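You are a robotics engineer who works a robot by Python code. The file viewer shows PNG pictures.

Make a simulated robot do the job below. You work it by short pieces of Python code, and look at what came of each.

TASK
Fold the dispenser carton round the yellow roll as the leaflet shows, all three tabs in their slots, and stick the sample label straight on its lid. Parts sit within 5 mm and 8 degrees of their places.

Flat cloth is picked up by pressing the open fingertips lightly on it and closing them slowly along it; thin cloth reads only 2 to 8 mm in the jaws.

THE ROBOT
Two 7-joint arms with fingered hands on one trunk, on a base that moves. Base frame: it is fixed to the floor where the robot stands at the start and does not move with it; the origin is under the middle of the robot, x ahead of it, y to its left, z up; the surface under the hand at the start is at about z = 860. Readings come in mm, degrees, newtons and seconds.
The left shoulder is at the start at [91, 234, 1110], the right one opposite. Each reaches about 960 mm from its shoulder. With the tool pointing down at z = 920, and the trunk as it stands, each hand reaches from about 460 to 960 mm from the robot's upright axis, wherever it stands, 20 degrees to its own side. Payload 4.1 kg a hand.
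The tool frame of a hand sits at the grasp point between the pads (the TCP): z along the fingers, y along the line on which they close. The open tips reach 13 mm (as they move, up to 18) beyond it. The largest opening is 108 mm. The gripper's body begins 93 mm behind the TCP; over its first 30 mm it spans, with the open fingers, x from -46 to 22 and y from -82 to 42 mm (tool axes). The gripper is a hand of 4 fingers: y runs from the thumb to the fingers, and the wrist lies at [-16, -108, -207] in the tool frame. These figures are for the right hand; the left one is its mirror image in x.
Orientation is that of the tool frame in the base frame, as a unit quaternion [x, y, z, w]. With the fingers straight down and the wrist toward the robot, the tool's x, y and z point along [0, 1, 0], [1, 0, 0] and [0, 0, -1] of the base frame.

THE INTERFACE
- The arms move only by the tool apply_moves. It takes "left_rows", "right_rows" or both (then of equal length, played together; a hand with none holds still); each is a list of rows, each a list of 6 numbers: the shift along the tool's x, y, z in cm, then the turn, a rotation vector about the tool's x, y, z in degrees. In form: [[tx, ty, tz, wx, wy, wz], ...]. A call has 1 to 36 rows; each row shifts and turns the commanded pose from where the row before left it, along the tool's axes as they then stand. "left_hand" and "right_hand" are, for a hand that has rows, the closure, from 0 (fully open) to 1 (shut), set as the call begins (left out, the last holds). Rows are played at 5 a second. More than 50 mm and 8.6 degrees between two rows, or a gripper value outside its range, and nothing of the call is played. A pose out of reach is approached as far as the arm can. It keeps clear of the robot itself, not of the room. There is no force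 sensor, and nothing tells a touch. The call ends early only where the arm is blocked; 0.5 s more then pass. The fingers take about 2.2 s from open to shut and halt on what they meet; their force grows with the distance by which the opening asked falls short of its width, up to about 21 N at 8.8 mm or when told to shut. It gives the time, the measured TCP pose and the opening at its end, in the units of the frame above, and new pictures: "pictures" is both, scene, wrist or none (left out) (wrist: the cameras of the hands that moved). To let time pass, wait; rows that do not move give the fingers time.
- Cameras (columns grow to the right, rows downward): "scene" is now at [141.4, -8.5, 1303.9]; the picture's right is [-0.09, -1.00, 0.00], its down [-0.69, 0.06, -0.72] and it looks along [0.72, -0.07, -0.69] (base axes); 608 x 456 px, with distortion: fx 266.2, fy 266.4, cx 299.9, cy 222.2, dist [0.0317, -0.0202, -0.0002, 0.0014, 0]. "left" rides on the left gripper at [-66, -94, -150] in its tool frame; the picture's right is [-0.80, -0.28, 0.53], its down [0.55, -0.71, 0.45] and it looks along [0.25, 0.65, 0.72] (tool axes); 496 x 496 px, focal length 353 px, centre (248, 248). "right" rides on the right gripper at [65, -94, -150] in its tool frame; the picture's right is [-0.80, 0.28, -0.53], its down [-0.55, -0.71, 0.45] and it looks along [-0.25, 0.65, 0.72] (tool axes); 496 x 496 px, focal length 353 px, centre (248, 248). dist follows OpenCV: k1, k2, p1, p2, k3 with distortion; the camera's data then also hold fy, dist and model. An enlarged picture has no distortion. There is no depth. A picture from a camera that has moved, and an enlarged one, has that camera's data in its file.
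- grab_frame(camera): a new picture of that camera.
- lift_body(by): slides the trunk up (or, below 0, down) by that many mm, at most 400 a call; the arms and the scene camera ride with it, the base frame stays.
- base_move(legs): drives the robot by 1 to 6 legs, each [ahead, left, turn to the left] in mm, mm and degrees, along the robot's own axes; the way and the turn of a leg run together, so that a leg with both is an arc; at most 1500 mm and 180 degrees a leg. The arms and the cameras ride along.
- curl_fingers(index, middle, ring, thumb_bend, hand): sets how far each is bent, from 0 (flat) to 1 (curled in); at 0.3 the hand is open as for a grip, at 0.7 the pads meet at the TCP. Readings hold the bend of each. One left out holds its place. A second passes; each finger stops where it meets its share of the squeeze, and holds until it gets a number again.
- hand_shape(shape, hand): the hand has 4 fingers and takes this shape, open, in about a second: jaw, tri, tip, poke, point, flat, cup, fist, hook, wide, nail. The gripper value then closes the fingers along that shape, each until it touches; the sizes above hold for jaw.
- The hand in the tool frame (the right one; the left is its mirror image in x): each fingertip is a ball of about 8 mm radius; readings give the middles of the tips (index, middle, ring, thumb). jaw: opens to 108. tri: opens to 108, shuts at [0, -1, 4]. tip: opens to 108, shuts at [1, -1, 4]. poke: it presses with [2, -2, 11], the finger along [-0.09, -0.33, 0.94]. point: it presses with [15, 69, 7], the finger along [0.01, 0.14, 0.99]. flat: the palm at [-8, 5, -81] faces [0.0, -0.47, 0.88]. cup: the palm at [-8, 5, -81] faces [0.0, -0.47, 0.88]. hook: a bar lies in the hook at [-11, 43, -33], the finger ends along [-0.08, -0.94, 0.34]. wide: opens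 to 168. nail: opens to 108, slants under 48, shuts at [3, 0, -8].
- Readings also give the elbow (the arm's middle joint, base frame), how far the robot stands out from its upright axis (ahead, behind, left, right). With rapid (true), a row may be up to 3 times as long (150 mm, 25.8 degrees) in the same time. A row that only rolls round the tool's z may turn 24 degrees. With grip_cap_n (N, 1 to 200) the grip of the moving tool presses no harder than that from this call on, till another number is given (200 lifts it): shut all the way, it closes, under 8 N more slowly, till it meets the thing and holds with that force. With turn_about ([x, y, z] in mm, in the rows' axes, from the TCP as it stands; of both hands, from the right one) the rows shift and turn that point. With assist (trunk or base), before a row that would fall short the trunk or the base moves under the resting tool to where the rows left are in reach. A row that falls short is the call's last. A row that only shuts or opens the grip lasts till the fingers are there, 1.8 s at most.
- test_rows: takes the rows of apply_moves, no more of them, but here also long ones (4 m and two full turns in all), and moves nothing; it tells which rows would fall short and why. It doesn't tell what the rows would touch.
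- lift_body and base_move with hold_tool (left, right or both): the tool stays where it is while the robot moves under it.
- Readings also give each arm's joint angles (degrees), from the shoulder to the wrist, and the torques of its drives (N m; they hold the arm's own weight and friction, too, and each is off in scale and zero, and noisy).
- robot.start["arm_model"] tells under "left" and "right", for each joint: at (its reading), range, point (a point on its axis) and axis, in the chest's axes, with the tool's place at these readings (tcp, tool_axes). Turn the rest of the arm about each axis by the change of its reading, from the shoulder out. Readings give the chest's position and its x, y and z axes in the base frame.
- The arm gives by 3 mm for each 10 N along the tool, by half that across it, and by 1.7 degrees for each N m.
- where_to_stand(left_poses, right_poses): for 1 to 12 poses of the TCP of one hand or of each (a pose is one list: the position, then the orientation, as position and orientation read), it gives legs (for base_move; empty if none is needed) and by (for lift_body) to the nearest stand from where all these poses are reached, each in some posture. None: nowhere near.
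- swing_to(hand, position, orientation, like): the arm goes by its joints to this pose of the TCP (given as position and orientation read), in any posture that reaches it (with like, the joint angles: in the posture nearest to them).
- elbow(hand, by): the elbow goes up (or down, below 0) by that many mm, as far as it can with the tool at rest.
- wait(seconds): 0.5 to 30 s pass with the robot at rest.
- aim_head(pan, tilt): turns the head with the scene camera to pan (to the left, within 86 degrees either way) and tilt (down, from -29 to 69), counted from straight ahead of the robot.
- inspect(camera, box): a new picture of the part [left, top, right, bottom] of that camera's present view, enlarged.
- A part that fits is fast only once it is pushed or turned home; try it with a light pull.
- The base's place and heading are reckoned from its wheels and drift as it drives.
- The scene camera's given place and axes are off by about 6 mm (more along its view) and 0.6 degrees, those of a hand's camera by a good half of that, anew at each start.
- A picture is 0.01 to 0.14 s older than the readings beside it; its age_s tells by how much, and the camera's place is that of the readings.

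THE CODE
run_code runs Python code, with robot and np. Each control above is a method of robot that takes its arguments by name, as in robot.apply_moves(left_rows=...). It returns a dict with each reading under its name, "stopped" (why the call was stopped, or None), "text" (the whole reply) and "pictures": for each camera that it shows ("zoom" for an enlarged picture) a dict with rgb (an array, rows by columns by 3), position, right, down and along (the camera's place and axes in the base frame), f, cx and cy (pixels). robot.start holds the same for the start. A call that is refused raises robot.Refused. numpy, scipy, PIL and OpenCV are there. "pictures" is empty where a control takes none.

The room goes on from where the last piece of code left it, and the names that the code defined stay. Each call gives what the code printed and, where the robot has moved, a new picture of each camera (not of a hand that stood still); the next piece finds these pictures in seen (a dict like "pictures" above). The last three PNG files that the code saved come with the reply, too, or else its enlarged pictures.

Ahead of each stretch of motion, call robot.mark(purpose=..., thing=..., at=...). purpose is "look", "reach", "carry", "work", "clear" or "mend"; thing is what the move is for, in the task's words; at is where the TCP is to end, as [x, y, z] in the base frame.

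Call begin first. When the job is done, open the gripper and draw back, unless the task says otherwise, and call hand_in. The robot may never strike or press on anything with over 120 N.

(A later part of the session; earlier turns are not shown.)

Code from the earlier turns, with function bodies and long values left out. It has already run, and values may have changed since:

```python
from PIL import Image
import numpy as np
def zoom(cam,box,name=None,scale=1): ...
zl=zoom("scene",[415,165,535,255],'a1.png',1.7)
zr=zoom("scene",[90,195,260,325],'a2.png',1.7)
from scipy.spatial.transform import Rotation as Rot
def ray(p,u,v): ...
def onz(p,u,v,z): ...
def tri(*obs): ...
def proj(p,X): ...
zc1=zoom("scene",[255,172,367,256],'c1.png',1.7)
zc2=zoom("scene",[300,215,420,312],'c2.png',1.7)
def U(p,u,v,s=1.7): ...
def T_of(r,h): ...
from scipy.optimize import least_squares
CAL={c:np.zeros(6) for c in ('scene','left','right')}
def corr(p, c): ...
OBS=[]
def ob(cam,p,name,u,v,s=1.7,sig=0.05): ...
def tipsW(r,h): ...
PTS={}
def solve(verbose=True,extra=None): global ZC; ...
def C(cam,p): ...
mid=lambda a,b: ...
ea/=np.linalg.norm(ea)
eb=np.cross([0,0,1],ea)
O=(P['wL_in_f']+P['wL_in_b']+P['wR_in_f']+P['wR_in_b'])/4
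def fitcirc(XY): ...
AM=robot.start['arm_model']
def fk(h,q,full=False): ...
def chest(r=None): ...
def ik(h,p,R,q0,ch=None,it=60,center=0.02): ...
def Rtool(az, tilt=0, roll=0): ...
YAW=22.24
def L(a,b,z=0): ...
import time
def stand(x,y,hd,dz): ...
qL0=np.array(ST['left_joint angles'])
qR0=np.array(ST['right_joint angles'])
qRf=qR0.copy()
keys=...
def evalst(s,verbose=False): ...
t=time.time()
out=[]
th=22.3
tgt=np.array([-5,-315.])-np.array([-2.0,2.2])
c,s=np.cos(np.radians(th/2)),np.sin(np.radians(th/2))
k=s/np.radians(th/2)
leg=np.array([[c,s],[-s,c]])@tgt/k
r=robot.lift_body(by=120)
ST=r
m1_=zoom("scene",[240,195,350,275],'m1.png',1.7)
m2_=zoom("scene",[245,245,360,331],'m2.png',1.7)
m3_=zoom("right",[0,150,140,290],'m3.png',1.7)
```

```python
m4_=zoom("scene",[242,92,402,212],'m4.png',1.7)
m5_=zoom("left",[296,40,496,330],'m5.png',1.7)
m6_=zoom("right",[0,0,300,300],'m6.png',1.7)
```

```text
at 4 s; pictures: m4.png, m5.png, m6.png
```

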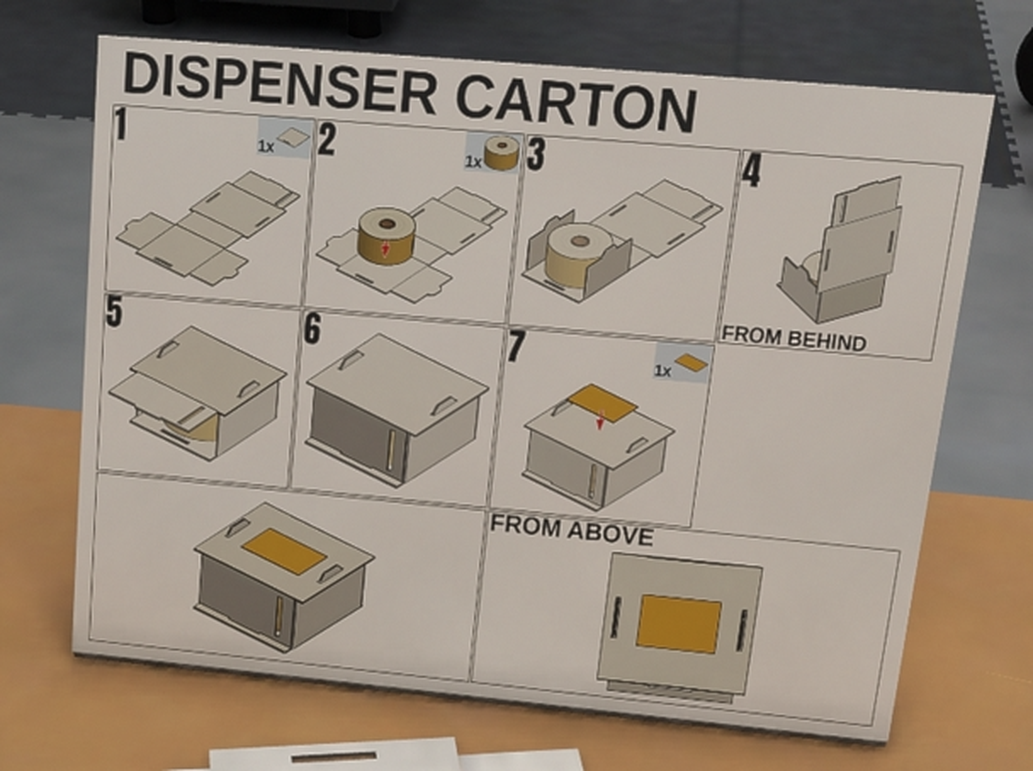

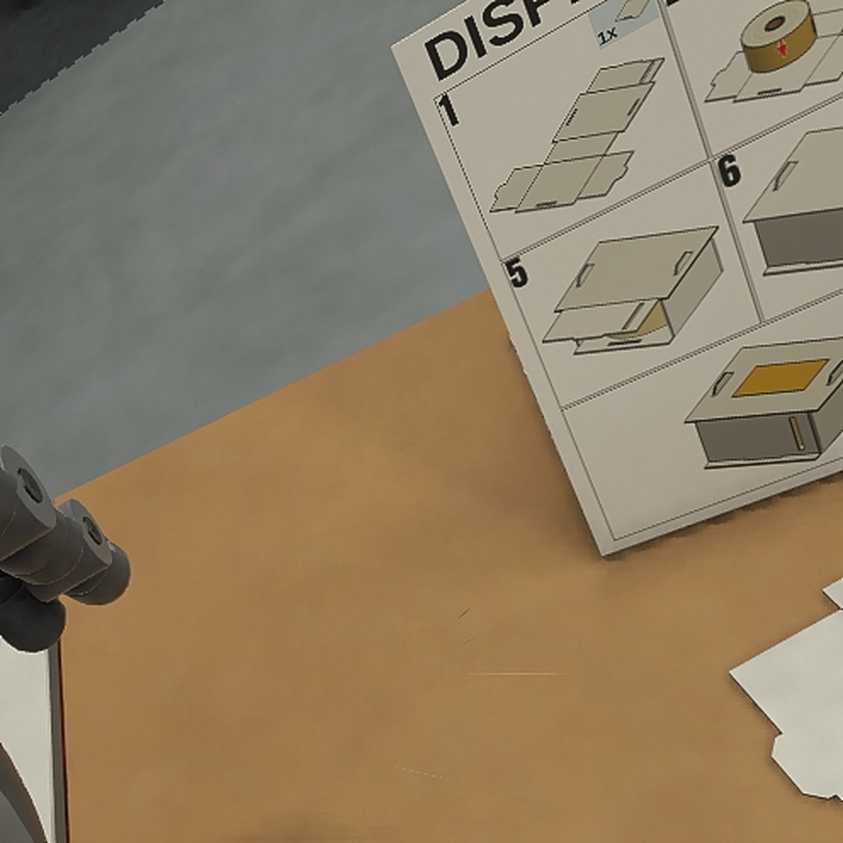

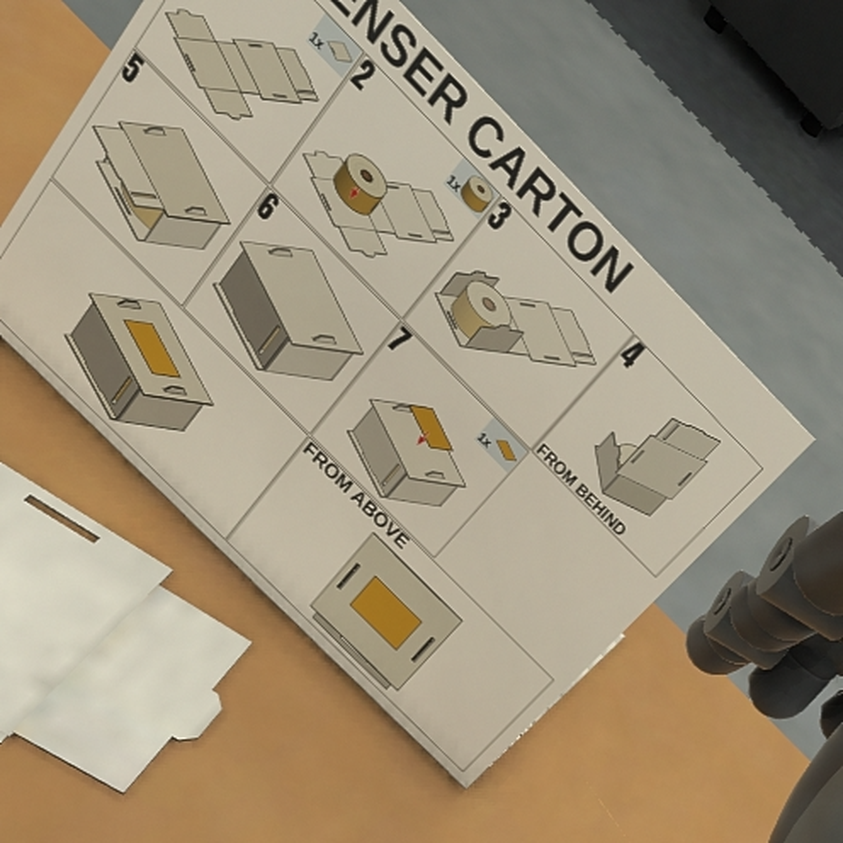

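```python
m7_=zoom("scene",[110,190,245,295],'m7.png',1.7)
m8_=zoom("left",[256,300,496,496],'m8.png',1.7)
m9_=zoom("scene",[385,232,475,304],'m9.png',1.7)
```

```text
at 4 s; pictures: m7.png, m8.png, m9.png
```

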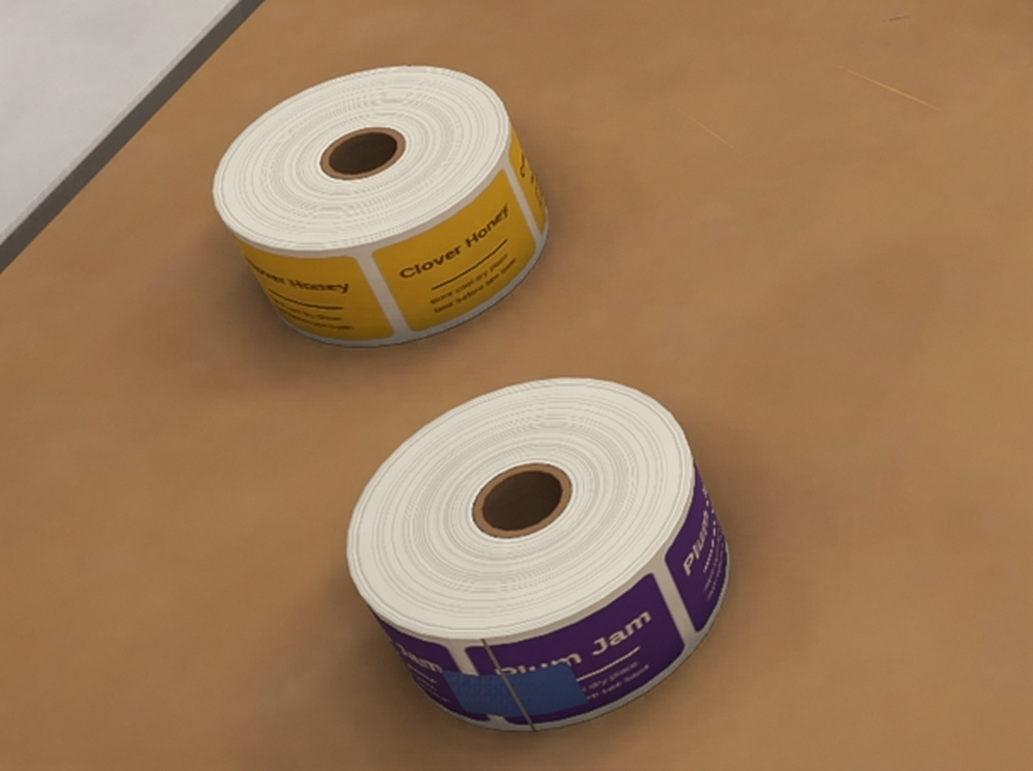

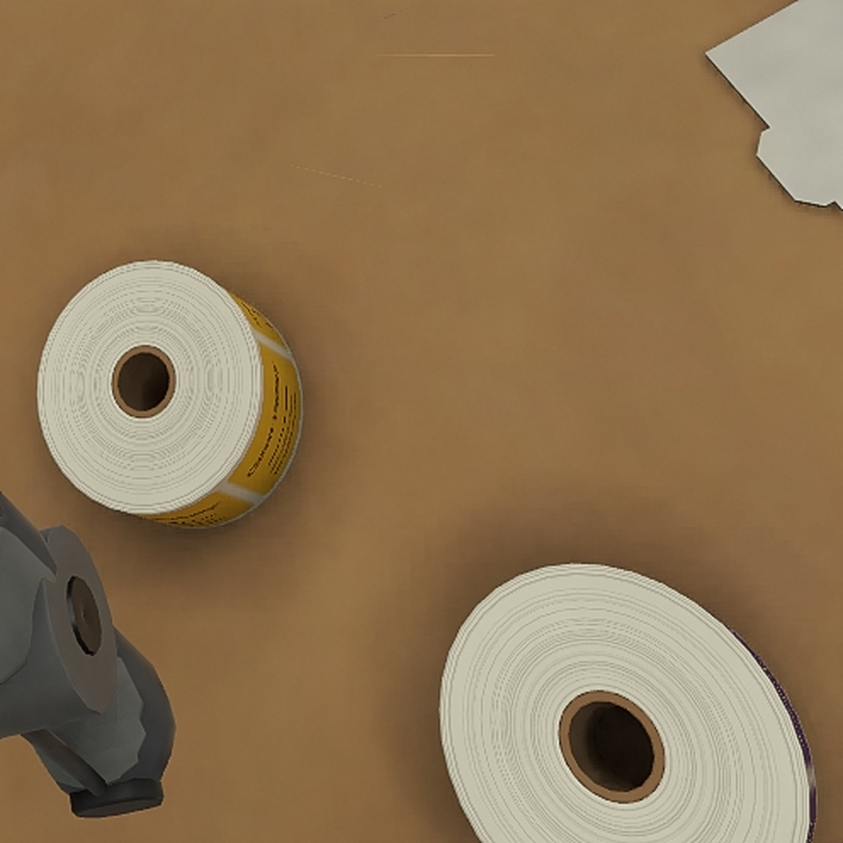

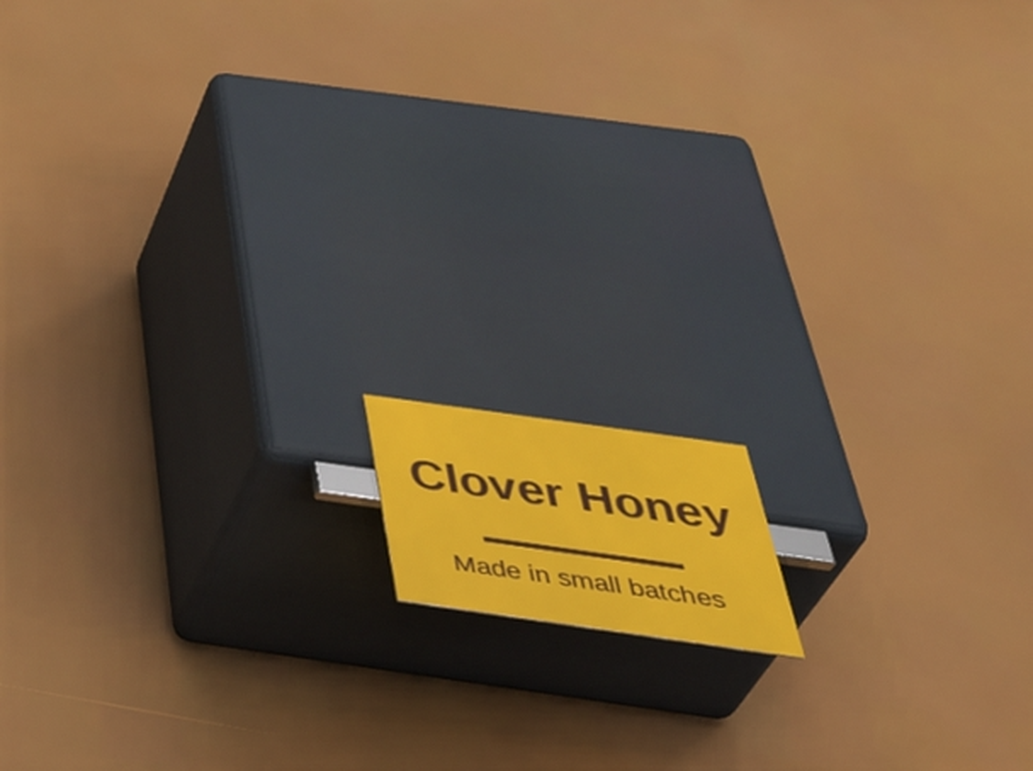

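```python
for k,v in [('c_base_fl',(214,194)),('c_wallL_f',(38,281)),('c_wallL_b',(203,548))]: ob('scene',zc1,k,*v)
for k,v in [('c_lid_l0',(109,225)),('c_lid_l1',(354,567)),('c_fl_l1',(538,751)),('c_fl_r1',(943,541))]: ob('scene',zc2,k,*v)
ob('scene',zr,'rollY',274.5,206);ob('scene',zr,'rollP',695,486);ob('scene',zl,'lab_fl',483,347)
NOLD=len(OBS)
for k,v in [('c_base_fl',(323,140)),('c_base_fr',(679,122)),('c_wallL_f',(145,177)),('c_wallL_b',(132,434)),('c_wallR_f',(857,138)),('c_wallR_b',(920,387)),('c_wallR_in_f',(683,148)),('c_slot_r',(564,142)),('c_tab1',(914,231)),('c_tab2',(927,277)),('c_lid_l0',(295,590)),('c_lid_r0',(795,559))]: ob('scene',m1_,k,*v)
for k,v in [('c_lid_l1',(241,479)),('c_lid_r1',(784,440)),('c_fl_l1',(289,693)),('c_fl_r1',(781,654)),('c_sR0',(691,192)),('c_sR1',(708,191)),('c_sR2',(728,308)),('c_sR3',(711,309))]: ob('scene',m2_,k,*v)
for k,v in [('c_base_fr',(370,319)),('c_wallR_f',(540,474)),('c_wallR_b',(264,796)),('c_wallR_in_f',(341,349)),('c_slot_r',(214,249)),('c_tab1',(475,616)),('c_tab2',(425,677)),('L_67',(666,30))]: ob('right',m3_,k,*v)
for k,v in [('L_tl',(98,35)),('L_tr',(994,95)),('L_bl',(73,652)),('L_br',(888,740)),('L_fbl',(89,640)),('L_fbr',(873,726)),('L_f1',(113,104)),('L_f4',(963,166)),('L_f4b',(931,361)),('L_fa',(900,551)),('L_x12',(303,308)),('L_x23',(507,326)),('L_5',(97,472)),('L_56',(290,488)),('L_67',(488,509))]: ob('scene',m4_,k,*v)
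for k,v in [('L_tl',(391,47)),('L_bl',(605,556)),('L_fbl',(613,541)),('L_f1',(434,96)),('L_x12',(712,159)),('L_5',(563,409)),('L_56',(762,322)),('c_wallL_f',(729,672)),('c_base_fl',(823,591))]: ob('left',m5_,k,*v)
for k,v in [('L_tr',(815,440)),('L_br',(467,787)),('L_fbr',(464,771)),('L_f4',(763,468)),('L_f4b',(656,577)),('L_fa',(553,679)),('L_x12',(273,187)),('L_x23',(403,322)),('L_5',(51,180)),('L_56',(184,305))]: ob('right',m6_,k,*v)
ob('scene',m7_,'rollY',362.5,153);ob('scene',m7_,'rollP',522,500);ob('left',m8_,'rollY',143.5,381.5);ob('left',m8_,'rollP',610,745,sig=.1)
for k,v in [('lab_fl',(363,394)),('lab_fr',(747,446)),('lab_nr',(804,658)),('lab_nl',(397,601))]: ob('scene',m9_,k,*v)
DR=np.zeros(3)
def solve(verbose=True,extra=None):
    global ZC,DR
    names=sorted({o[2] for o in OBS if isinstance(o[2],str)})
    for n in names:
        if n not in PTS:
            oo=[(corr(o[1],CAL[o[0]]),o[3],o[4]) for o in OBS if isinstance(o[2],str) and o[2]==n]
            PTS[n]=tri(*oo)[0] if len(oo)>1 else onz(*oo[0],863)
    cams=list(CAL)
    x0=np.concatenate([CAL[c] for c in cams]+[[ZC],DR]+[PTS[n] for n in names])
    idx={n:22+3*i for i,n in enumerate(names)}
    Ms=[];Es=[]
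    for o in OBS:
        p=o[1];M=np.stack([p['right'],p['down'],p['along']],1).astype(float);u,_,vt=np.linalg.svd(M);M=u@vt
        d=M.T@ray(p,o[3],o[4])[1]
        e1=np.cross(d,[0,1,0]);e1/=np.linalg.norm(e1);e2=np.cross(d,e1);Ms.append(M);Es.append(np.stack([e1,e2]))
    Ms=np.array(Ms);Es=np.array(Es);ci=np.array([cams.index(o[0]) for o in OBS]);pos=np.array([o[1]['position'] for o in OBS],float);sg=np.array([o[5] for o in OBS])
    named=np.array([isinstance(o[2],str) for o in OBS]);ii=np.array([idx[o[2]] if isinstance(o[2],str) else 0 for o in OBS])
    fixed=np.array([np.zeros(3) if isinstance(o[2],str) else o[2] for o in OBS]);old=(np.arange(len(OBS))<NOLD)&named
    cz=np.array([idx[n]+2 for n in names if n.startswith('c_')])
    def res(x):
        X=np.where(named[:,None],x[ii[:,None]+np.arange(3)],fixed)
        Rz=Rot.from_euler('z',x[21],degrees=True).as_matrix();c0=np.array([650,-70,0.])
        X=np.where(old[:,None],(X-c0)@Rz.T+c0+[x[19],x[20],0],X)
        cc=x[:18].reshape(3,6);Rs=Rot.from_rotvec(np.radians(cc[:,3:])).as_matrix()
        c=np.einsum('nji,nj->ni',Rs[ci],np.einsum('nji,nj->ni',Ms,X-pos)-cc[ci,:3]);c/=np.linalg.norm(c,axis=1)[:,None]
        r=[(np.degrees(np.einsum('nij,nj->ni',Es,c))/sg[:,None]).ravel()]
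        for i,cn in enumerate(cams):
            k=1 if cn=='scene' else .6
            r+=[cc[i,:3]/(np.array([5,5,8])*k),cc[i,3:]/(.55*k)]
        r+=[(x[cz]-x[18])/.3,x[19:22]/[30,30,2],[(x[18]-862.5)/3]]
        if extra: r.append(extra(lambda n:x[idx[n]:idx[n]+3],x[18]))
        return np.concatenate(r)
    s=least_squares(res,x0,loss='soft_l1',f_scale=2)
    for i,c in enumerate(cams): CAL[c]=s.x[6*i:6*i+6]
    for n in names: PTS[n]=s.x[idx[n]:idx[n]+3]
    ZC=s.x[18];DR=s.x[19:22]
    cov=np.linalg.inv(s.jac.T@s.jac);sd=np.sqrt(np.diag(cov))
    if verbose:
        for i,c in enumerate(cams): print(c,CAL[c],'+-',sd[6*i:6*i+6])
        print('carton top',ZC,'+-',sd[18],'drift',DR,'cost',s.cost,len(s.fun))
        rr=s.fun[:2*len(OBS)].reshape(-1,2)
        for j,(o,q) in enumerate(zip(OBS,rr)):
            if np.linalg.norm(q)>2: print('big',j,o[0],o[2],q)
    return {n:sd[idx[n]:idx[n]+3] for n in names}
sd=solve()
for n in PTS:
    if not n.startswith('L_'): print(n,PTS[n],sd[n])
```

```text
scene [-11.91   2.65 -10.93  -0.42  -0.21  -0.44] +- [1.77 0.91 0.92 0.09 0.14 0.09]
left [-2.39 -0.85  4.18 -0.01  0.08 -0.17] +- [0.92 0.86 1.29 0.15 0.14 0.12]
right [ 1.92  1.76  0.35 -0.13  0.01  0.11] +- [1.01 0.81 1.28 0.13 0.14 0.1 ]
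carton top 864.4222994383886 +- 1.1465426393059819 drift [ 2.75 -7.44 -0.27] cost 33.71304212222706 357
c_base_fr [748.45 -91.79 864.44] [1.52 0.91 1.18]
c_lid_r0 [ 573.44 -175.77  864.4 ] [1.24 0.75 1.18]
c_lid_r1 [ 459.25 -222.85  864.37] [1.17 0.81 1.18]
c_sR0 [ 529.82 -179.41  864.43] [1.19 0.76 1.18]
c_sR1 [ 531.63 -183.76  864.43] [1.2  0.76 1.18]
c_sR2 [ 494.85 -198.9   864.39] [1.17 0.78 1.18]
c_sR3 [ 492.99 -194.59  864.41] [1.17 0.78 1.18]
c_slot_r [726.3  -57.57 864.47] [1.47 0.91 1.18]
c_tab1 [ 719.48 -180.3   864.45] [1.48 0.82 1.18]
c_tab2 [ 699.27 -188.69  864.41] [1.44 0.79 1.18]
c_wallR_b [ 651.11 -196.67  864.44] [1.37 0.75 1.18]
c_wallR_f [ 758.94 -152.18  864.45] [1.55 0.88 1.18]
c_wallR_in_b [ 628.15 -142.21  864.4 ] [1.32 0.79 1.18]
c_wallR_in_f [736.17 -97.03 864.45] [1.49 0.89 1.18]
lab_fr [ 544.69 -464.21  936.79] [1.55 1.02 1.49]
lab_nl [ 484.48 -395.9   936.67] [1.36 0.88 1.38]
lab_nr [ 495.26 -471.03  936.63] [1.51 1.02 1.46]
c_base_fl [701.89  20.88 864.48] [1.5  0.98 1.18]
c_fl_l1 [ 354.25 -122.75  864.41] [1.04 1.02 1.18]
c_fl_r1 [ 400.55 -234.98  864.4 ] [1.16 0.94 1.18]
c_lid_l0 [518.41 -42.79 864.41] [1.23 0.9  1.18]
c_lid_l1 [404.57 -90.15 864.44] [1.07 0.97 1.18]
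c_wallL_b [559.14  26.58 864.42] [1.31 0.96 1.18]
c_wallL_f [666.8   71.16 864.4 ] [1.43 1.01 1.18]
lab_fl [ 533.87 -388.73  937.35] [1.84 1.08 1.7 ]
rollP [410.92 151.25 914.73] [1.34 1.29 1.8 ]
rollY [537.98 314.63 915.67] [1.59 1.53 1.76]
at 4 s; pictures: none, as the robot has not moved
```

```python
from scipy.spatial.transform import Slerp, RotationSpline
from scipy.interpolate import PchipInterpolator
LOC={'c_base_fr':(72,-61),'c_base_fl':(72,61),'c_wallL_f':(58.5,121),'c_wallL_b':(-58.5,121),'c_wallR_f':(58.5,-121),'c_wallR_b':(-58.5,-121),'c_lid_l0':(-122.5,72),'c_lid_r0':(-122.5,-72),'c_lid_l1':(-246,72),'c_lid_r1':(-246,-72),'c_fl_l1':(-305,61),'c_fl_r1':(-305,-61)}
def fit2d(A,B):
    A=np.array(A,float);B=np.array(B,float);a=A-A.mean(0);b=B-B.mean(0)
    th=np.arctan2((a[:,0]*b[:,1]-a[:,1]*b[:,0]).sum(),(a*b).sum());R=np.array([[np.cos(th),-np.sin(th)],[np.sin(th),np.cos(th)]])
    t=B.mean(0)-R@A.mean(0);return t,np.degrees(th),(B-t)@R
def setframe(t,yaw):
    global O,ea,eb,YAW
    O=np.array([t[0],t[1],0.]);YAW=yaw;ea=np.array([np.cos(np.radians(yaw)),np.sin(np.radians(yaw)),0]);eb=np.cross([0,0,1],ea)
t,yaw,loc=fit2d([LOC[k] for k in LOC],[PTS[k][:2] for k in LOC]);setframe(t,yaw);ZTAB=ZC-2.5
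print(t,yaw,ZTAB);print(dict(zip(LOC,np.round(loc,1).tolist())))
def toL(X): 
    X=np.array(X,float)-[O[0],O[1],ZTAB];return np.stack([X@ea,X@eb,X[...,2]],-1)
def pose(h): return T_of(ST,h)
def curve(h,wps,v,w):
    p0,R0=pose(h);Ps=[p0]+[np.array(x[0],float) for x in wps];Rs=[R0]+[x[1] for x in wps]
    d=[]
    for i in range(len(wps)):
        vi=wps[i][2] if len(wps[i])>2 else v
        d.append(max(np.linalg.norm(Ps[i+1]-Ps[i])/vi,np.degrees(Rot.from_matrix(Rs[i].T@Rs[i+1]).magnitude())/w,1e-2))
    s=np.r_[0,np.cumsum(d)]
    return PchipInterpolator(s,np.array(Ps)),Slerp(s,Rot.from_matrix(np.array(Rs))),s[-1]
def sample(cv,n,ease=True):
    sp=np.ones(n)
    if ease and n>=4: sp[0]=.5;sp[-1]=.45;sp[-2]=.85
    u=np.clip(np.cumsum(sp)/sp.sum()*cv[2],0,cv[2]);return cv[0](u),cv[1](u).as_matrix()
def torows(h,Ps,Rs):
    p,R=pose(h);rows=[]
    for p2,R2 in zip(Ps,Rs):
        rows.append([float(x) for x in np.r_[R.T@(p2-p)/10,np.degrees(Rot.from_matrix(R.T@R2).as_rotvec())]]);p,R=p2,R2
    return rows
def plan(left=None,right=None,v=32,w=6.5,nmin=1):
    cv={h:curve(h,x,v,w) for h,x in (('left',left),('right',right)) if x}
    n=max(nmin,max(int(np.ceil(c[2]+(1.2 if c[2]>3 else 0))) for c in cv.values()))
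    while True:
        out={h+'_rows':torows(h,*sample(c,n)) for h,c in cv.items()}
        if all(np.linalg.norm(r[:3])<4.9 and np.linalg.norm(r[3:])<8.4 for x in out.values() for r in x): return out
        n+=1
def show(r,hs=('left','right')):
    print('t',r['time_s'],'stopped:',r['stopped'])
    for h in hs:
        p,R=T_of(r,h)
        print(h,p,'L',toL(p),'open',r[h+'_opening'],r[h+'_shape'],'q',r[h+'_joint angles'],'elbow',r[h+'_elbow'])
        print('   tips L',np.round(toL(tipsW(r,h)),1).tolist(),'tool',r[h+'_fingertips'])
def go(left=None,right=None,v=32,w=6.5,nmin=1,quiet=False,**kw):
    global ST
    rows=plan(left,right,v,w,nmin);n=len(next(iter(rows.values())))
    for i in range(0,n,36):
        r=robot.apply_moves(**{k:x[i:i+36] for k,x in rows.items()},**kw);ST=r
        if r['stopped']: break
    if not quiet:
        show(r,[h for h,x in (('left',left),('right',right)) if x])
        for h,x in (('left',left),('right',right)):
            if x: p,R=pose(h);print('   err',h,p-np.array(x[-1][0]),np.degrees(Rot.from_matrix(R@x[-1][1].T).as_rotvec()),'rows',n)
    return r
def test(left=None,right=None,v=32,w=6.5):
    rows=plan(left,right,v,w);r=robot.test_rows(**{k:x[:36] for k,x in rows.items()});print(len(next(iter(rows.values()))),r['text'][:900])
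RY=PTS['rollY'].copy()
Rg=Rtool(-40)
pg=RY-Rg@np.array([8.5,0,0])
wp=[(pg+[0,0,60],Rg)]
test(left=wp)
ST=robot.hand_shape(shape='wide',hand='left')
show(ST,['left'])
r=go(left=wp,left_hand=0.17)
```

```text
[659.08 -62.71] 22.41619428416184 861.9222994383886
{'c_base_fr': [71.5, -61.0], 'c_base_fl': [71.5, 61.0], 'c_wallL_f': [58.2, 120.8], 'c_wallL_b': [-58.3, 120.7], 'c_wallR_f': [58.2, -120.8], 'c_wallR_b': [-58.4, -120.8], 'c_lid_l0': [-122.4, 72.1], 'c_lid_r0': [-122.3, -71.9], 'c_lid_l1': [-245.7, 71.7], 'c_lid_r1': [-245.8, -71.8], 'c_fl_l1': [-304.7, 60.7], 'c_fl_r1': [-304.7, -60.7]}
12 every row is in reach
left fingertips at the last pose, as now bent (base frame): [[572.0, 261.0, 972.0], [584.0, 275.0, 972.0], [596.0, 288.0, 976.0], [489.0, 352.0, 974.0]]
t 5.2 stopped: None
left [ 473.5  167.2 1279.8] L [-83.88 283.31 417.88] open 164.0 wide q [79.4, 65.5, -35.6, 115.3, 76.0, -103.4, 60.5] elbow [132.1, 294.9, 1287.5]
   tips L [[7.8, 275.2, 436.1], [4.9, 294.3, 433.4], [4.0, 311.6, 436.2], [-172.9, 293.1, 433.2]] tool [[-8.4, 91.6, -18.4], [10.7, 88.8, -15.7], [28.0, 87.9, -18.5], [10.0, -89.0, -15.2]]
t 8.7 stopped: None
left [532.5 307.9 977.2] L [ 24.32 390.88 115.28] open 137.9 wide q [55.1, 56.4, -34.6, 75.5, 95.1, -76.1, -40.8] elbow [129.6, 292.7, 1143.3]
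   tips L [[52.0, 318.6, 121.4], [68.7, 327.5, 120.5], [84.8, 334.4, 124.6], [-3.5, 463.3, 120.8]] tool [[-8.8, 76.9, -6.5], [10.1, 76.7, -5.6], [27.6, 78.0, -9.7], [8.8, -77.1, -5.2]]
   err left [-0.02 -0.22  1.53] [ 0.16  0.2  -0.1 ] rows 12
at 9 s; pictures: scene, left
```

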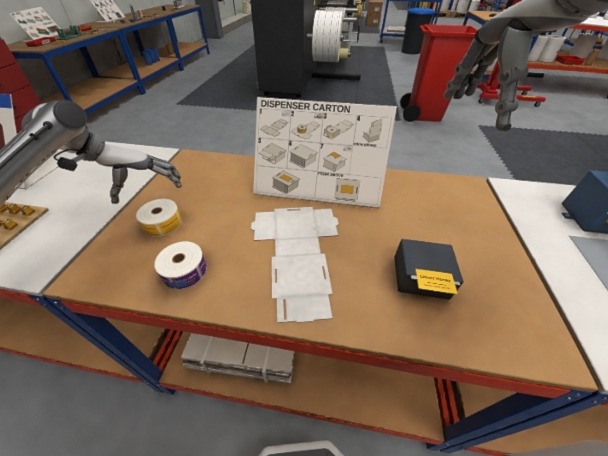

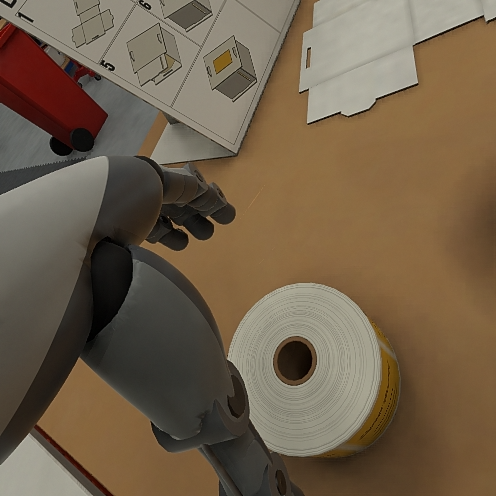

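```python
n1=zoom("left",[215,270,415,470],'n1.png',1.7)
n2=zoom("left",[285,0,445,160],'n2.png',1.7)
n3=zoom("scene",[85,135,215,240],'n3.png',1.7)
print((proj(C('left',n1),RY)+.5)*1.7-.5)
print((proj(C('left',n2),[PTS[k] for k in ('c_wallL_f','c_wallL_b','c_base_fl')])+.5)*1.7-.5)
print((proj(C('scene',n3),tipsW(ST,'left'))+.5)*1.7-.5)
```

```text
[[348.04 372.28]]
[[129.54 648.28]
 [716.62 433.51]
 [ 87.71 484.91]]
[[722.8  374.65]
 [710.16 351.55]
 [698.7  319.06]
 [263.4  490.12]]
at 9 s; pictures: n1.png, n2.png, n3.png
```

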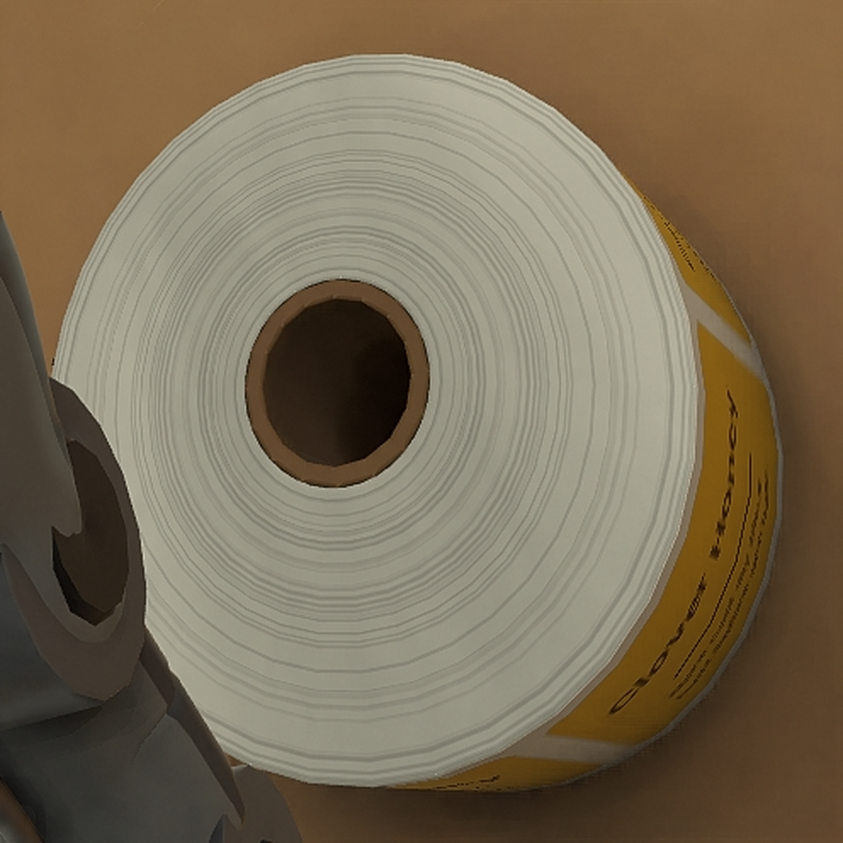

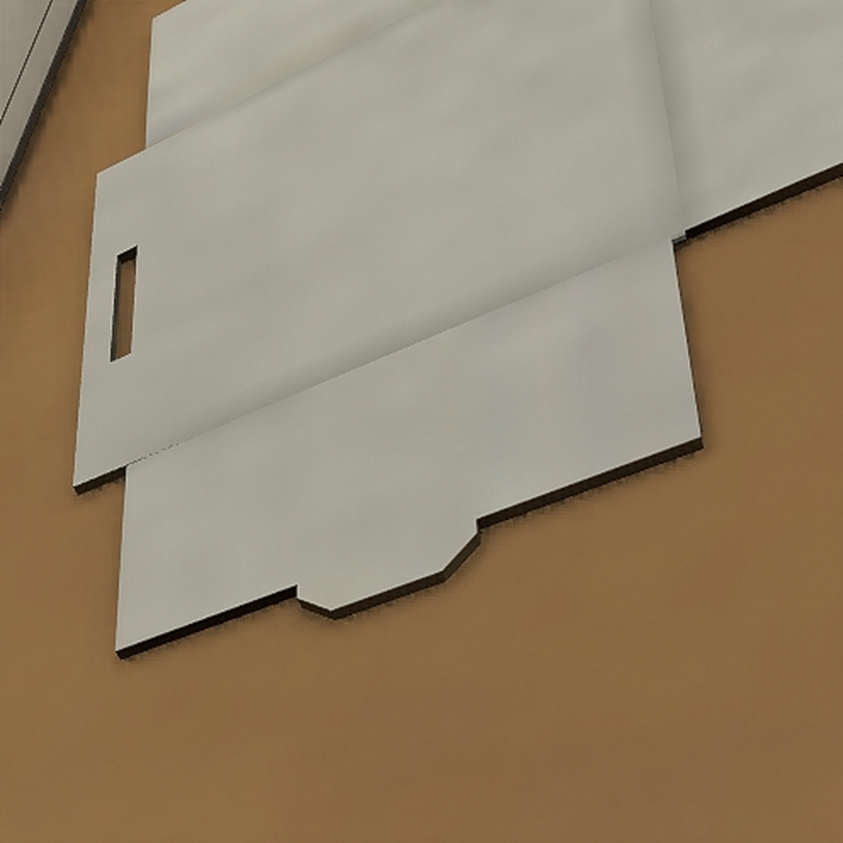

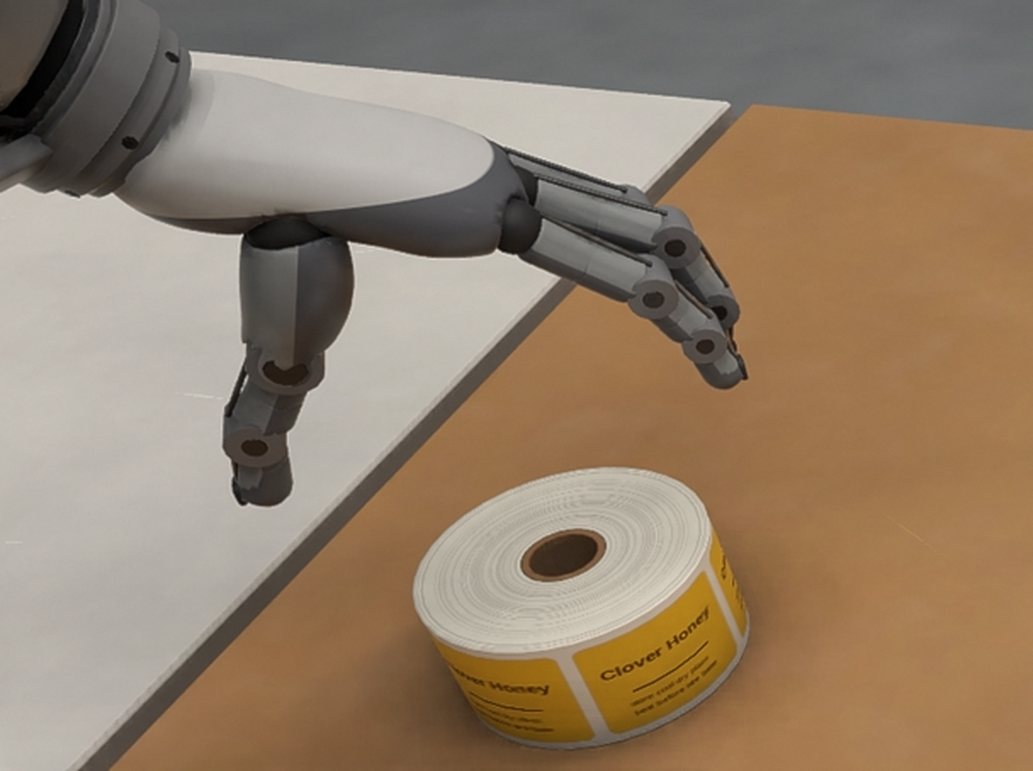

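```python
ob('left',n1,'rollY',338,383)
for k,v in [('c_wallL_f',(115,653)),('c_wallL_b',(701,437)),('c_base_fl',(73,486)),('c_base_fr',(97,173)),('c_wallR_f',(152,18))]: ob('left',n2,k,*v)
tl=tipsW(ST,'left');ob('scene',n3,tl[0],723,369,sig=.15);ob('scene',n3,tl[3],266,482,sig=.15)
sd=solve()
t,yaw,loc=fit2d([LOC[k] for k in LOC],[PTS[k][:2] for k in LOC]);setframe(t,yaw);ZTAB=ZC-2.5
RY=PTS['rollY'].copy();print(t,yaw,ZTAB,RY)
pg=RY-Rg@np.array([9,0,0])
r=go(left=[(pg+[0,0,-12],Rg)],v=22)
r=robot.apply_moves(left_rows=[[0]*6],left_hand=1.0);ST=r;show(r,['left'])
```

```text
scene [-13.81   2.57  -9.91  -0.39   0.01  -0.42] +- [1.71 0.87 0.85 0.08 0.13 0.09]
left [-2.33 -2.15  7.13  0.11  0.29  0.05] +- [0.87 0.76 0.96 0.11 0.11 0.11]
right [ 1.12  1.17  0.28 -0.25  0.2   0.13] +- [0.96 0.8  1.12 0.13 0.12 0.09]
carton top 864.2949825181094 +- 0.6542885439730789 drift [ 2.16 -7.35 -0.24] cost 53.83774601436605 373
big 76 left [ 686.92  279.87 1160.97] [ 1.28 -1.57]
big 131 left L_bl [2.21 0.26]
big 164 scene [479.21 364.28 982.74] [ 1.37 -1.49]
[660.38 -63.6 ] 22.226454952688588 861.7949825181094 [540.76 314.35 913.92]
t 10.1 stopped: None
left [536.  309.1 902.7] L [ 25.84 392.06  40.91] open 137.9 wide q [51.1, 53.1, -36.6, 71.9, 93.5, -70.5, -45.8] elbow [127.6, 282.5, 1109.4]
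   tips L [[53.9, 319.9, 47.5], [70.6, 328.9, 46.6], [86.6, 336.0, 50.7], [-2.4, 464.3, 46.1]] tool [[-8.8, 76.9, -6.5], [10.1, 76.7, -5.6], [27.6, 78.0, -9.7], [8.8, -77.1, -5.2]]
   err left [1.03 1.64 0.78] [ 0.05 -0.1   0.05] rows 5
t 11.8 stopped: None
left [535.8 309.1 904.1] L [ 25.66 392.13  42.31] open 125.6 wide q [51.2, 53.2, -36.7, 71.9, 93.4, -70.6, -45.6] elbow [131.9, 284.4, 1108.5]
   tips L [[46.8, 332.9, 38.4], [61.4, 346.0, 37.9], [75.7, 355.2, 42.2], [1.8, 455.4, 43.8]] tool [[-9.1, 62.2, 3.7], [10.0, 57.5, 4.3], [26.9, 56.1, 0.0], [8.6, -67.1, -1.3]]
at 12 s; pictures: scene, left
```

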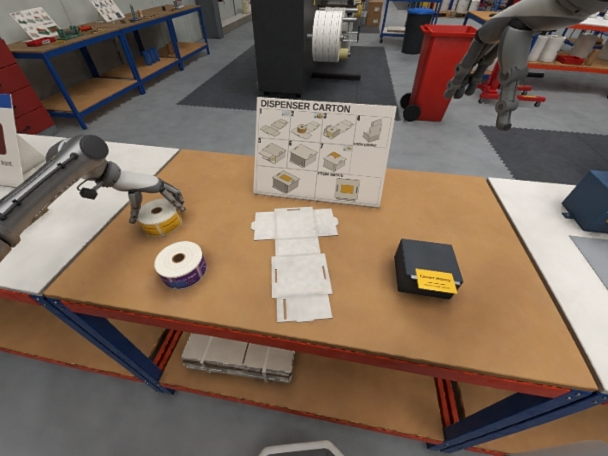

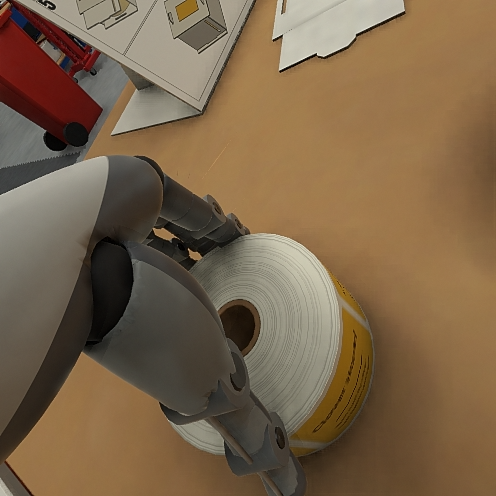

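```python
g0=zoom("scene",[110,165,210,240],'g0.png',1.7)
g1=zoom("left",[150,220,400,470])
robot.mark(purpose="carry",thing="yellow roll",at=[float(x) for x in L(0,0,45)])
p,R=pose('left')
r=go(left=[(p+[6,-6,35],R)],v=12,nmin=4)
g2=zoom("scene",[110,155,210,230],'g2.png',1.7)
g3=zoom("left",[150,220,400,470])
Image.fromarray(np.hstack([g1['rgb'],g3['rgb']])).save('g13.png')
```

```text
t 13.3 stopped: None
left [541.3 301.9 935.7] L [ 28.02 383.39  73.91] open 103.3 wide q [53.2, 54.1, -36.0, 73.8, 93.7, -72.6, -42.8] elbow [132.1, 288.0, 1123.2]
   tips L [[48.5, 325.4, 68.9], [63.6, 337.1, 69.7], [79.1, 348.0, 73.6], [6.0, 442.5, 72.7]] tool [[-8.8, 60.9, 5.0], [10.0, 57.5, 4.3], [28.8, 55.1, 0.4], [8.0, -62.6, 1.2]]
   err left [-0.5 -1.2 -3.4] [-0.21 -0.1  -0.26] rows 5
at 13 s; pictures: scene, left, g0.png, g2.png, g13.png
```

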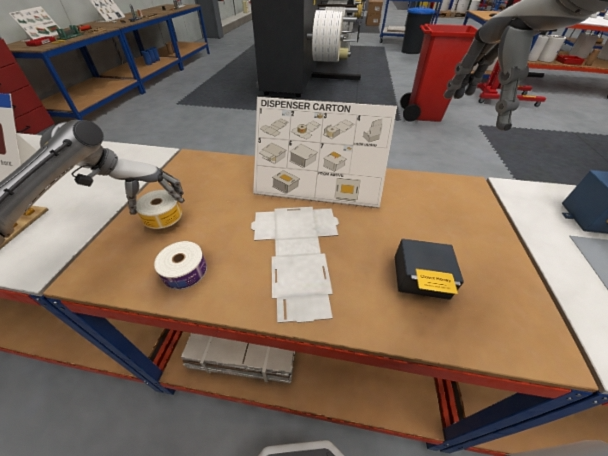

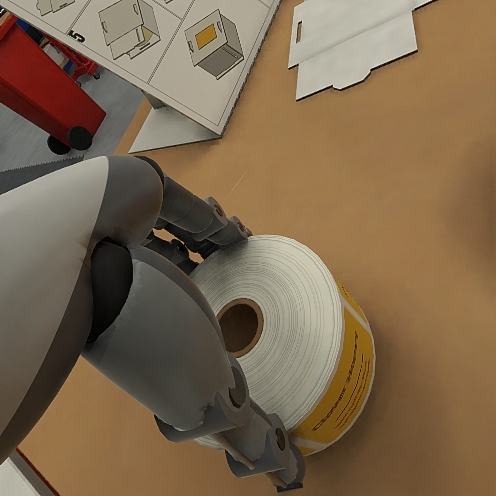

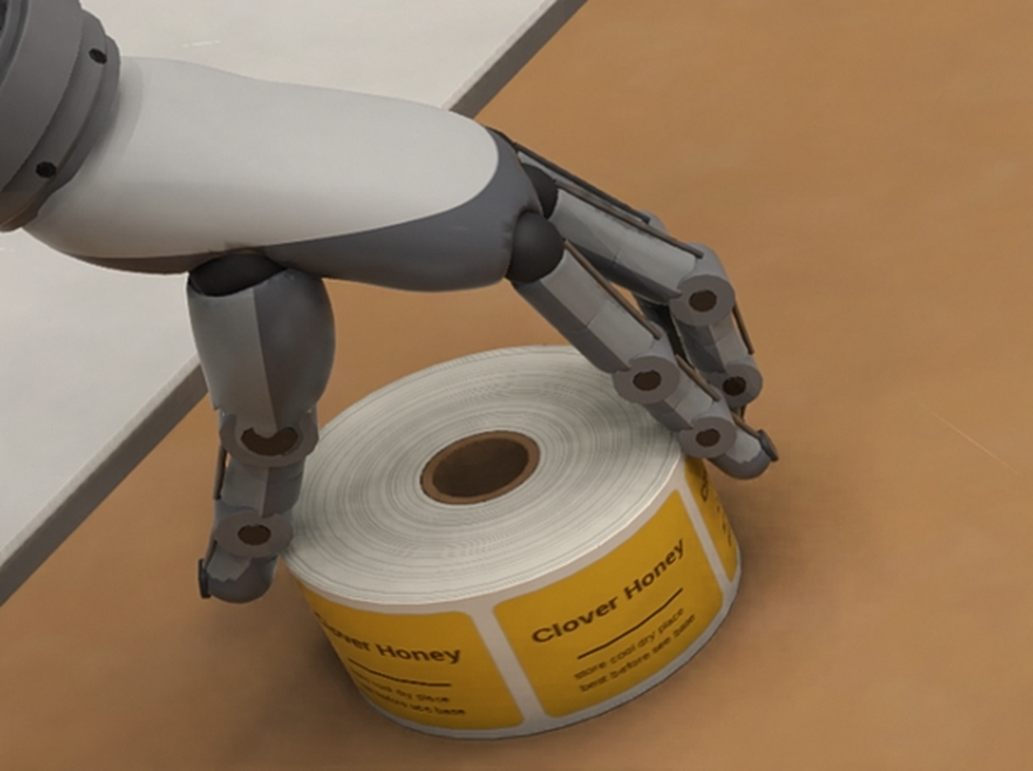

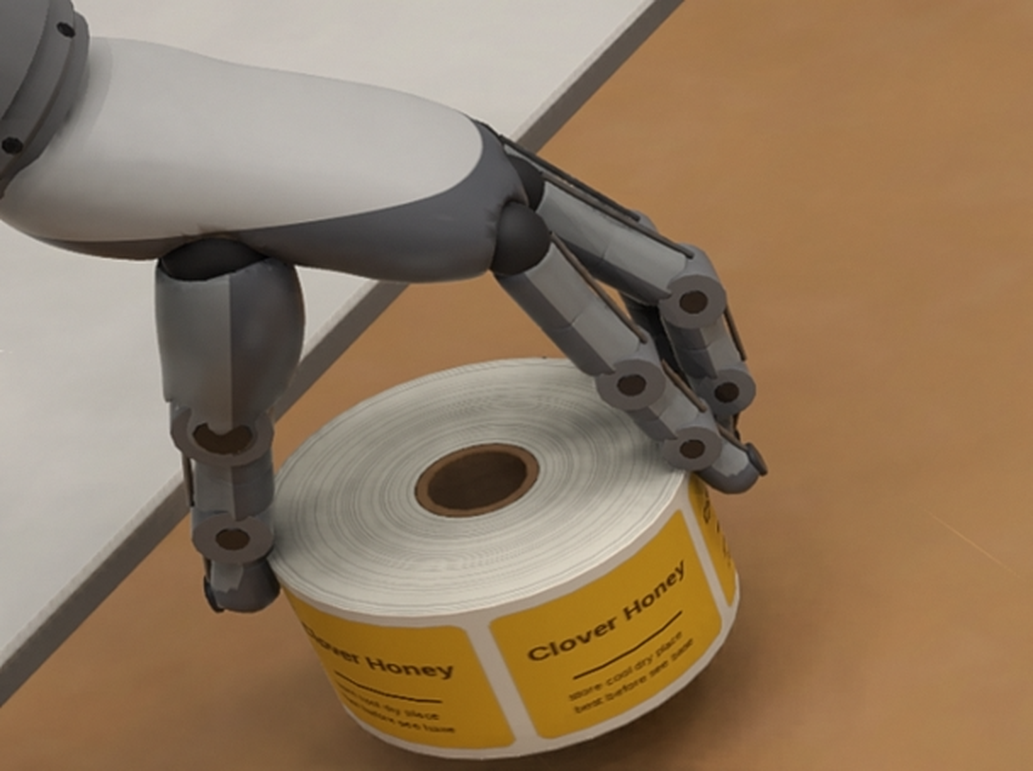

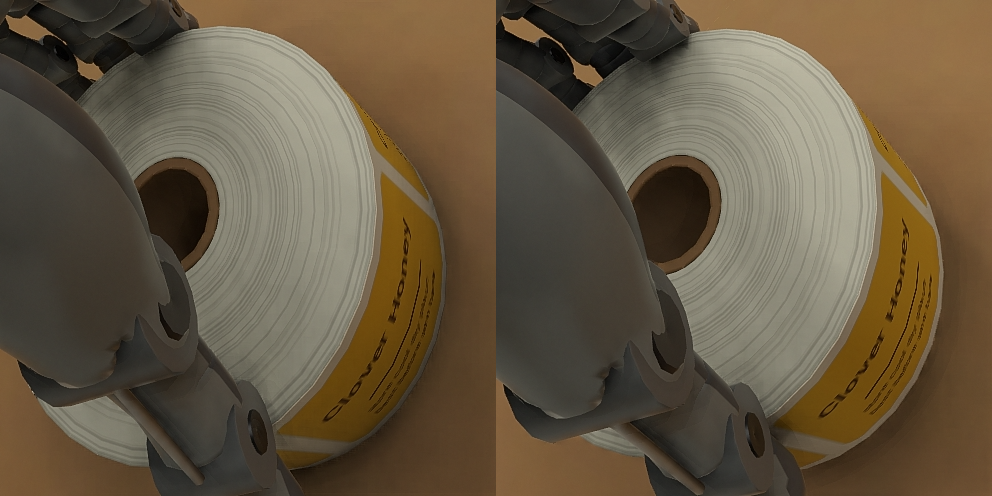

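```python
def fit_roll(views,c0,r0=53.8,fixr=False):
    # views: list of (pic, [pixels on top rim], [pixels on core's outer rim], scale)
    def res(x):
        c=x[:3];n=np.array([x[3],x[4],1.]);n/=np.linalg.norm(n);out=[]
        for p,rim,core,s in views:
            for pts,rad in ((rim,x[5]),(core,x[6])):
                for uv in pts:
                    o,d=ray(*U(p,*uv,s));X=o+d*((c-o)@n)/(d@n);out.append(np.linalg.norm(X-c)-rad)
        out+=[(x[5]-r0)/(.05 if fixr else 2),x[3]/.1,x[4]/.1]
        return out
    s=least_squares(res,np.r_[c0,0,0,r0,15.]);return s.x,np.std(s.fun)
x,e=fit_roll([(C('left',n1),[(380,54),(245,90),(110,228),(500,82),(610,165),(680,290),(697,400),(680,540),(610,670),(480,765),(370,785),(280,775)],[(246,385),(429,385),(342,279),(333,487)],1.7),
  (C('scene',n3),[(413,590),(440,535),(520,485),(610,467),(690,487),(710,525),(680,580),(600,630),(510,648),(440,633)],[(522,563),(606,548),(575,529),(550,582)],1.7)],RY)
print(x,e);RR_=x[5]
p,R=pose('left')
x,e=fit_roll([(C('left',g3),[(230,29),(290,44),(340,84),(370,135),(381,190),(375,260),(350,335),(305,397),(100,85)],[(224,205),(185,155),(195,265),(150,170)],1),
  (C('scene',g2),[(272,530),(290,462),(370,396),(470,364),(550,357),(665,495),(590,565),(480,607),(400,614),(320,596)],[(415,492),(540,470),(495,443),(460,517)],1.7)],p+[0,0,10],RR_,True)
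print(x,e,'in tool',R.T@(x[:3]-p))
cT=R.T@(x[:3]-p)
HR=RY[2]-ZTAB
Rp=Rtool(-55)
tg=L(0,0,2.5+HR+18)-Rp@cT
r=go(left=[(0.5*(p+tg)+[0,0,15],Rtool(-47)),(tg,Rp)],v=30)
```

```text
[540.63 314.39 915.06   0.01   0.    53.48  15.47] 0.4730948015956816
[546.88 308.18 943.2   -0.01  -0.03  53.47  15.56] 0.9546464024825523 in tool [ 8.41  0.23 -7.49]
t 16.8 stopped: None
left [653.2 -66.9 927.4] L [-7.9  -0.34 65.61] open 55.8 wide q [63.5, 25.9, -50.5, 82.7, 76.9, -67.0, -19.2] elbow [279.8, 152.9, 1088.7]
   tips L [[-3.1, -61.0, 61.4], [5.5, -14.3, 61.7], [24.2, -15.9, 65.5], [-11.9, 31.0, 62.6]] tool [[-9.0, 60.2, 4.4], [9.9, 16.6, 4.0], [27.8, 22.4, 0.2], [3.2, -31.4, 2.9]]
   err left [-0.16  1.34  0.46] [-0.22 -0.07  0.28] rows 15
at 17 s; pictures: scene, left
```

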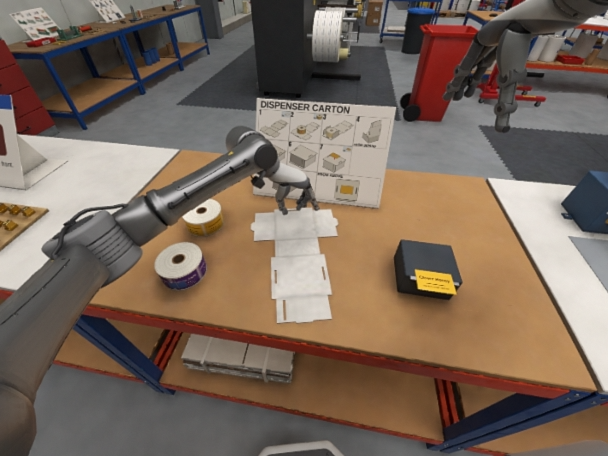

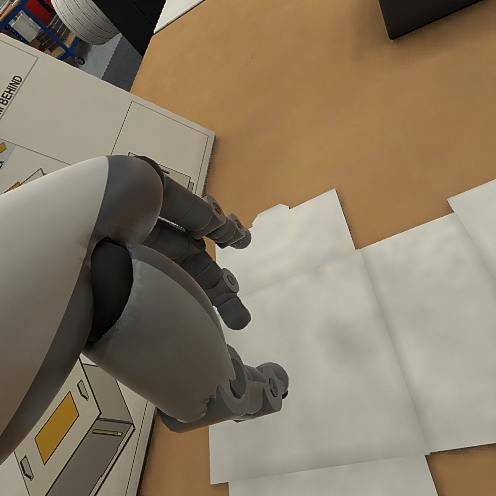

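```python
d1=zoom("scene",[165,185,245,245],'d1.png',1.7)
d2=zoom("scene",[255,160,345,228],'d2.png',1.7)
d3=zoom("left",[190,170,496,496],'d3.png',1.7)
```

```text
at 21 s; pictures: d1.png, d2.png, d3.png
```

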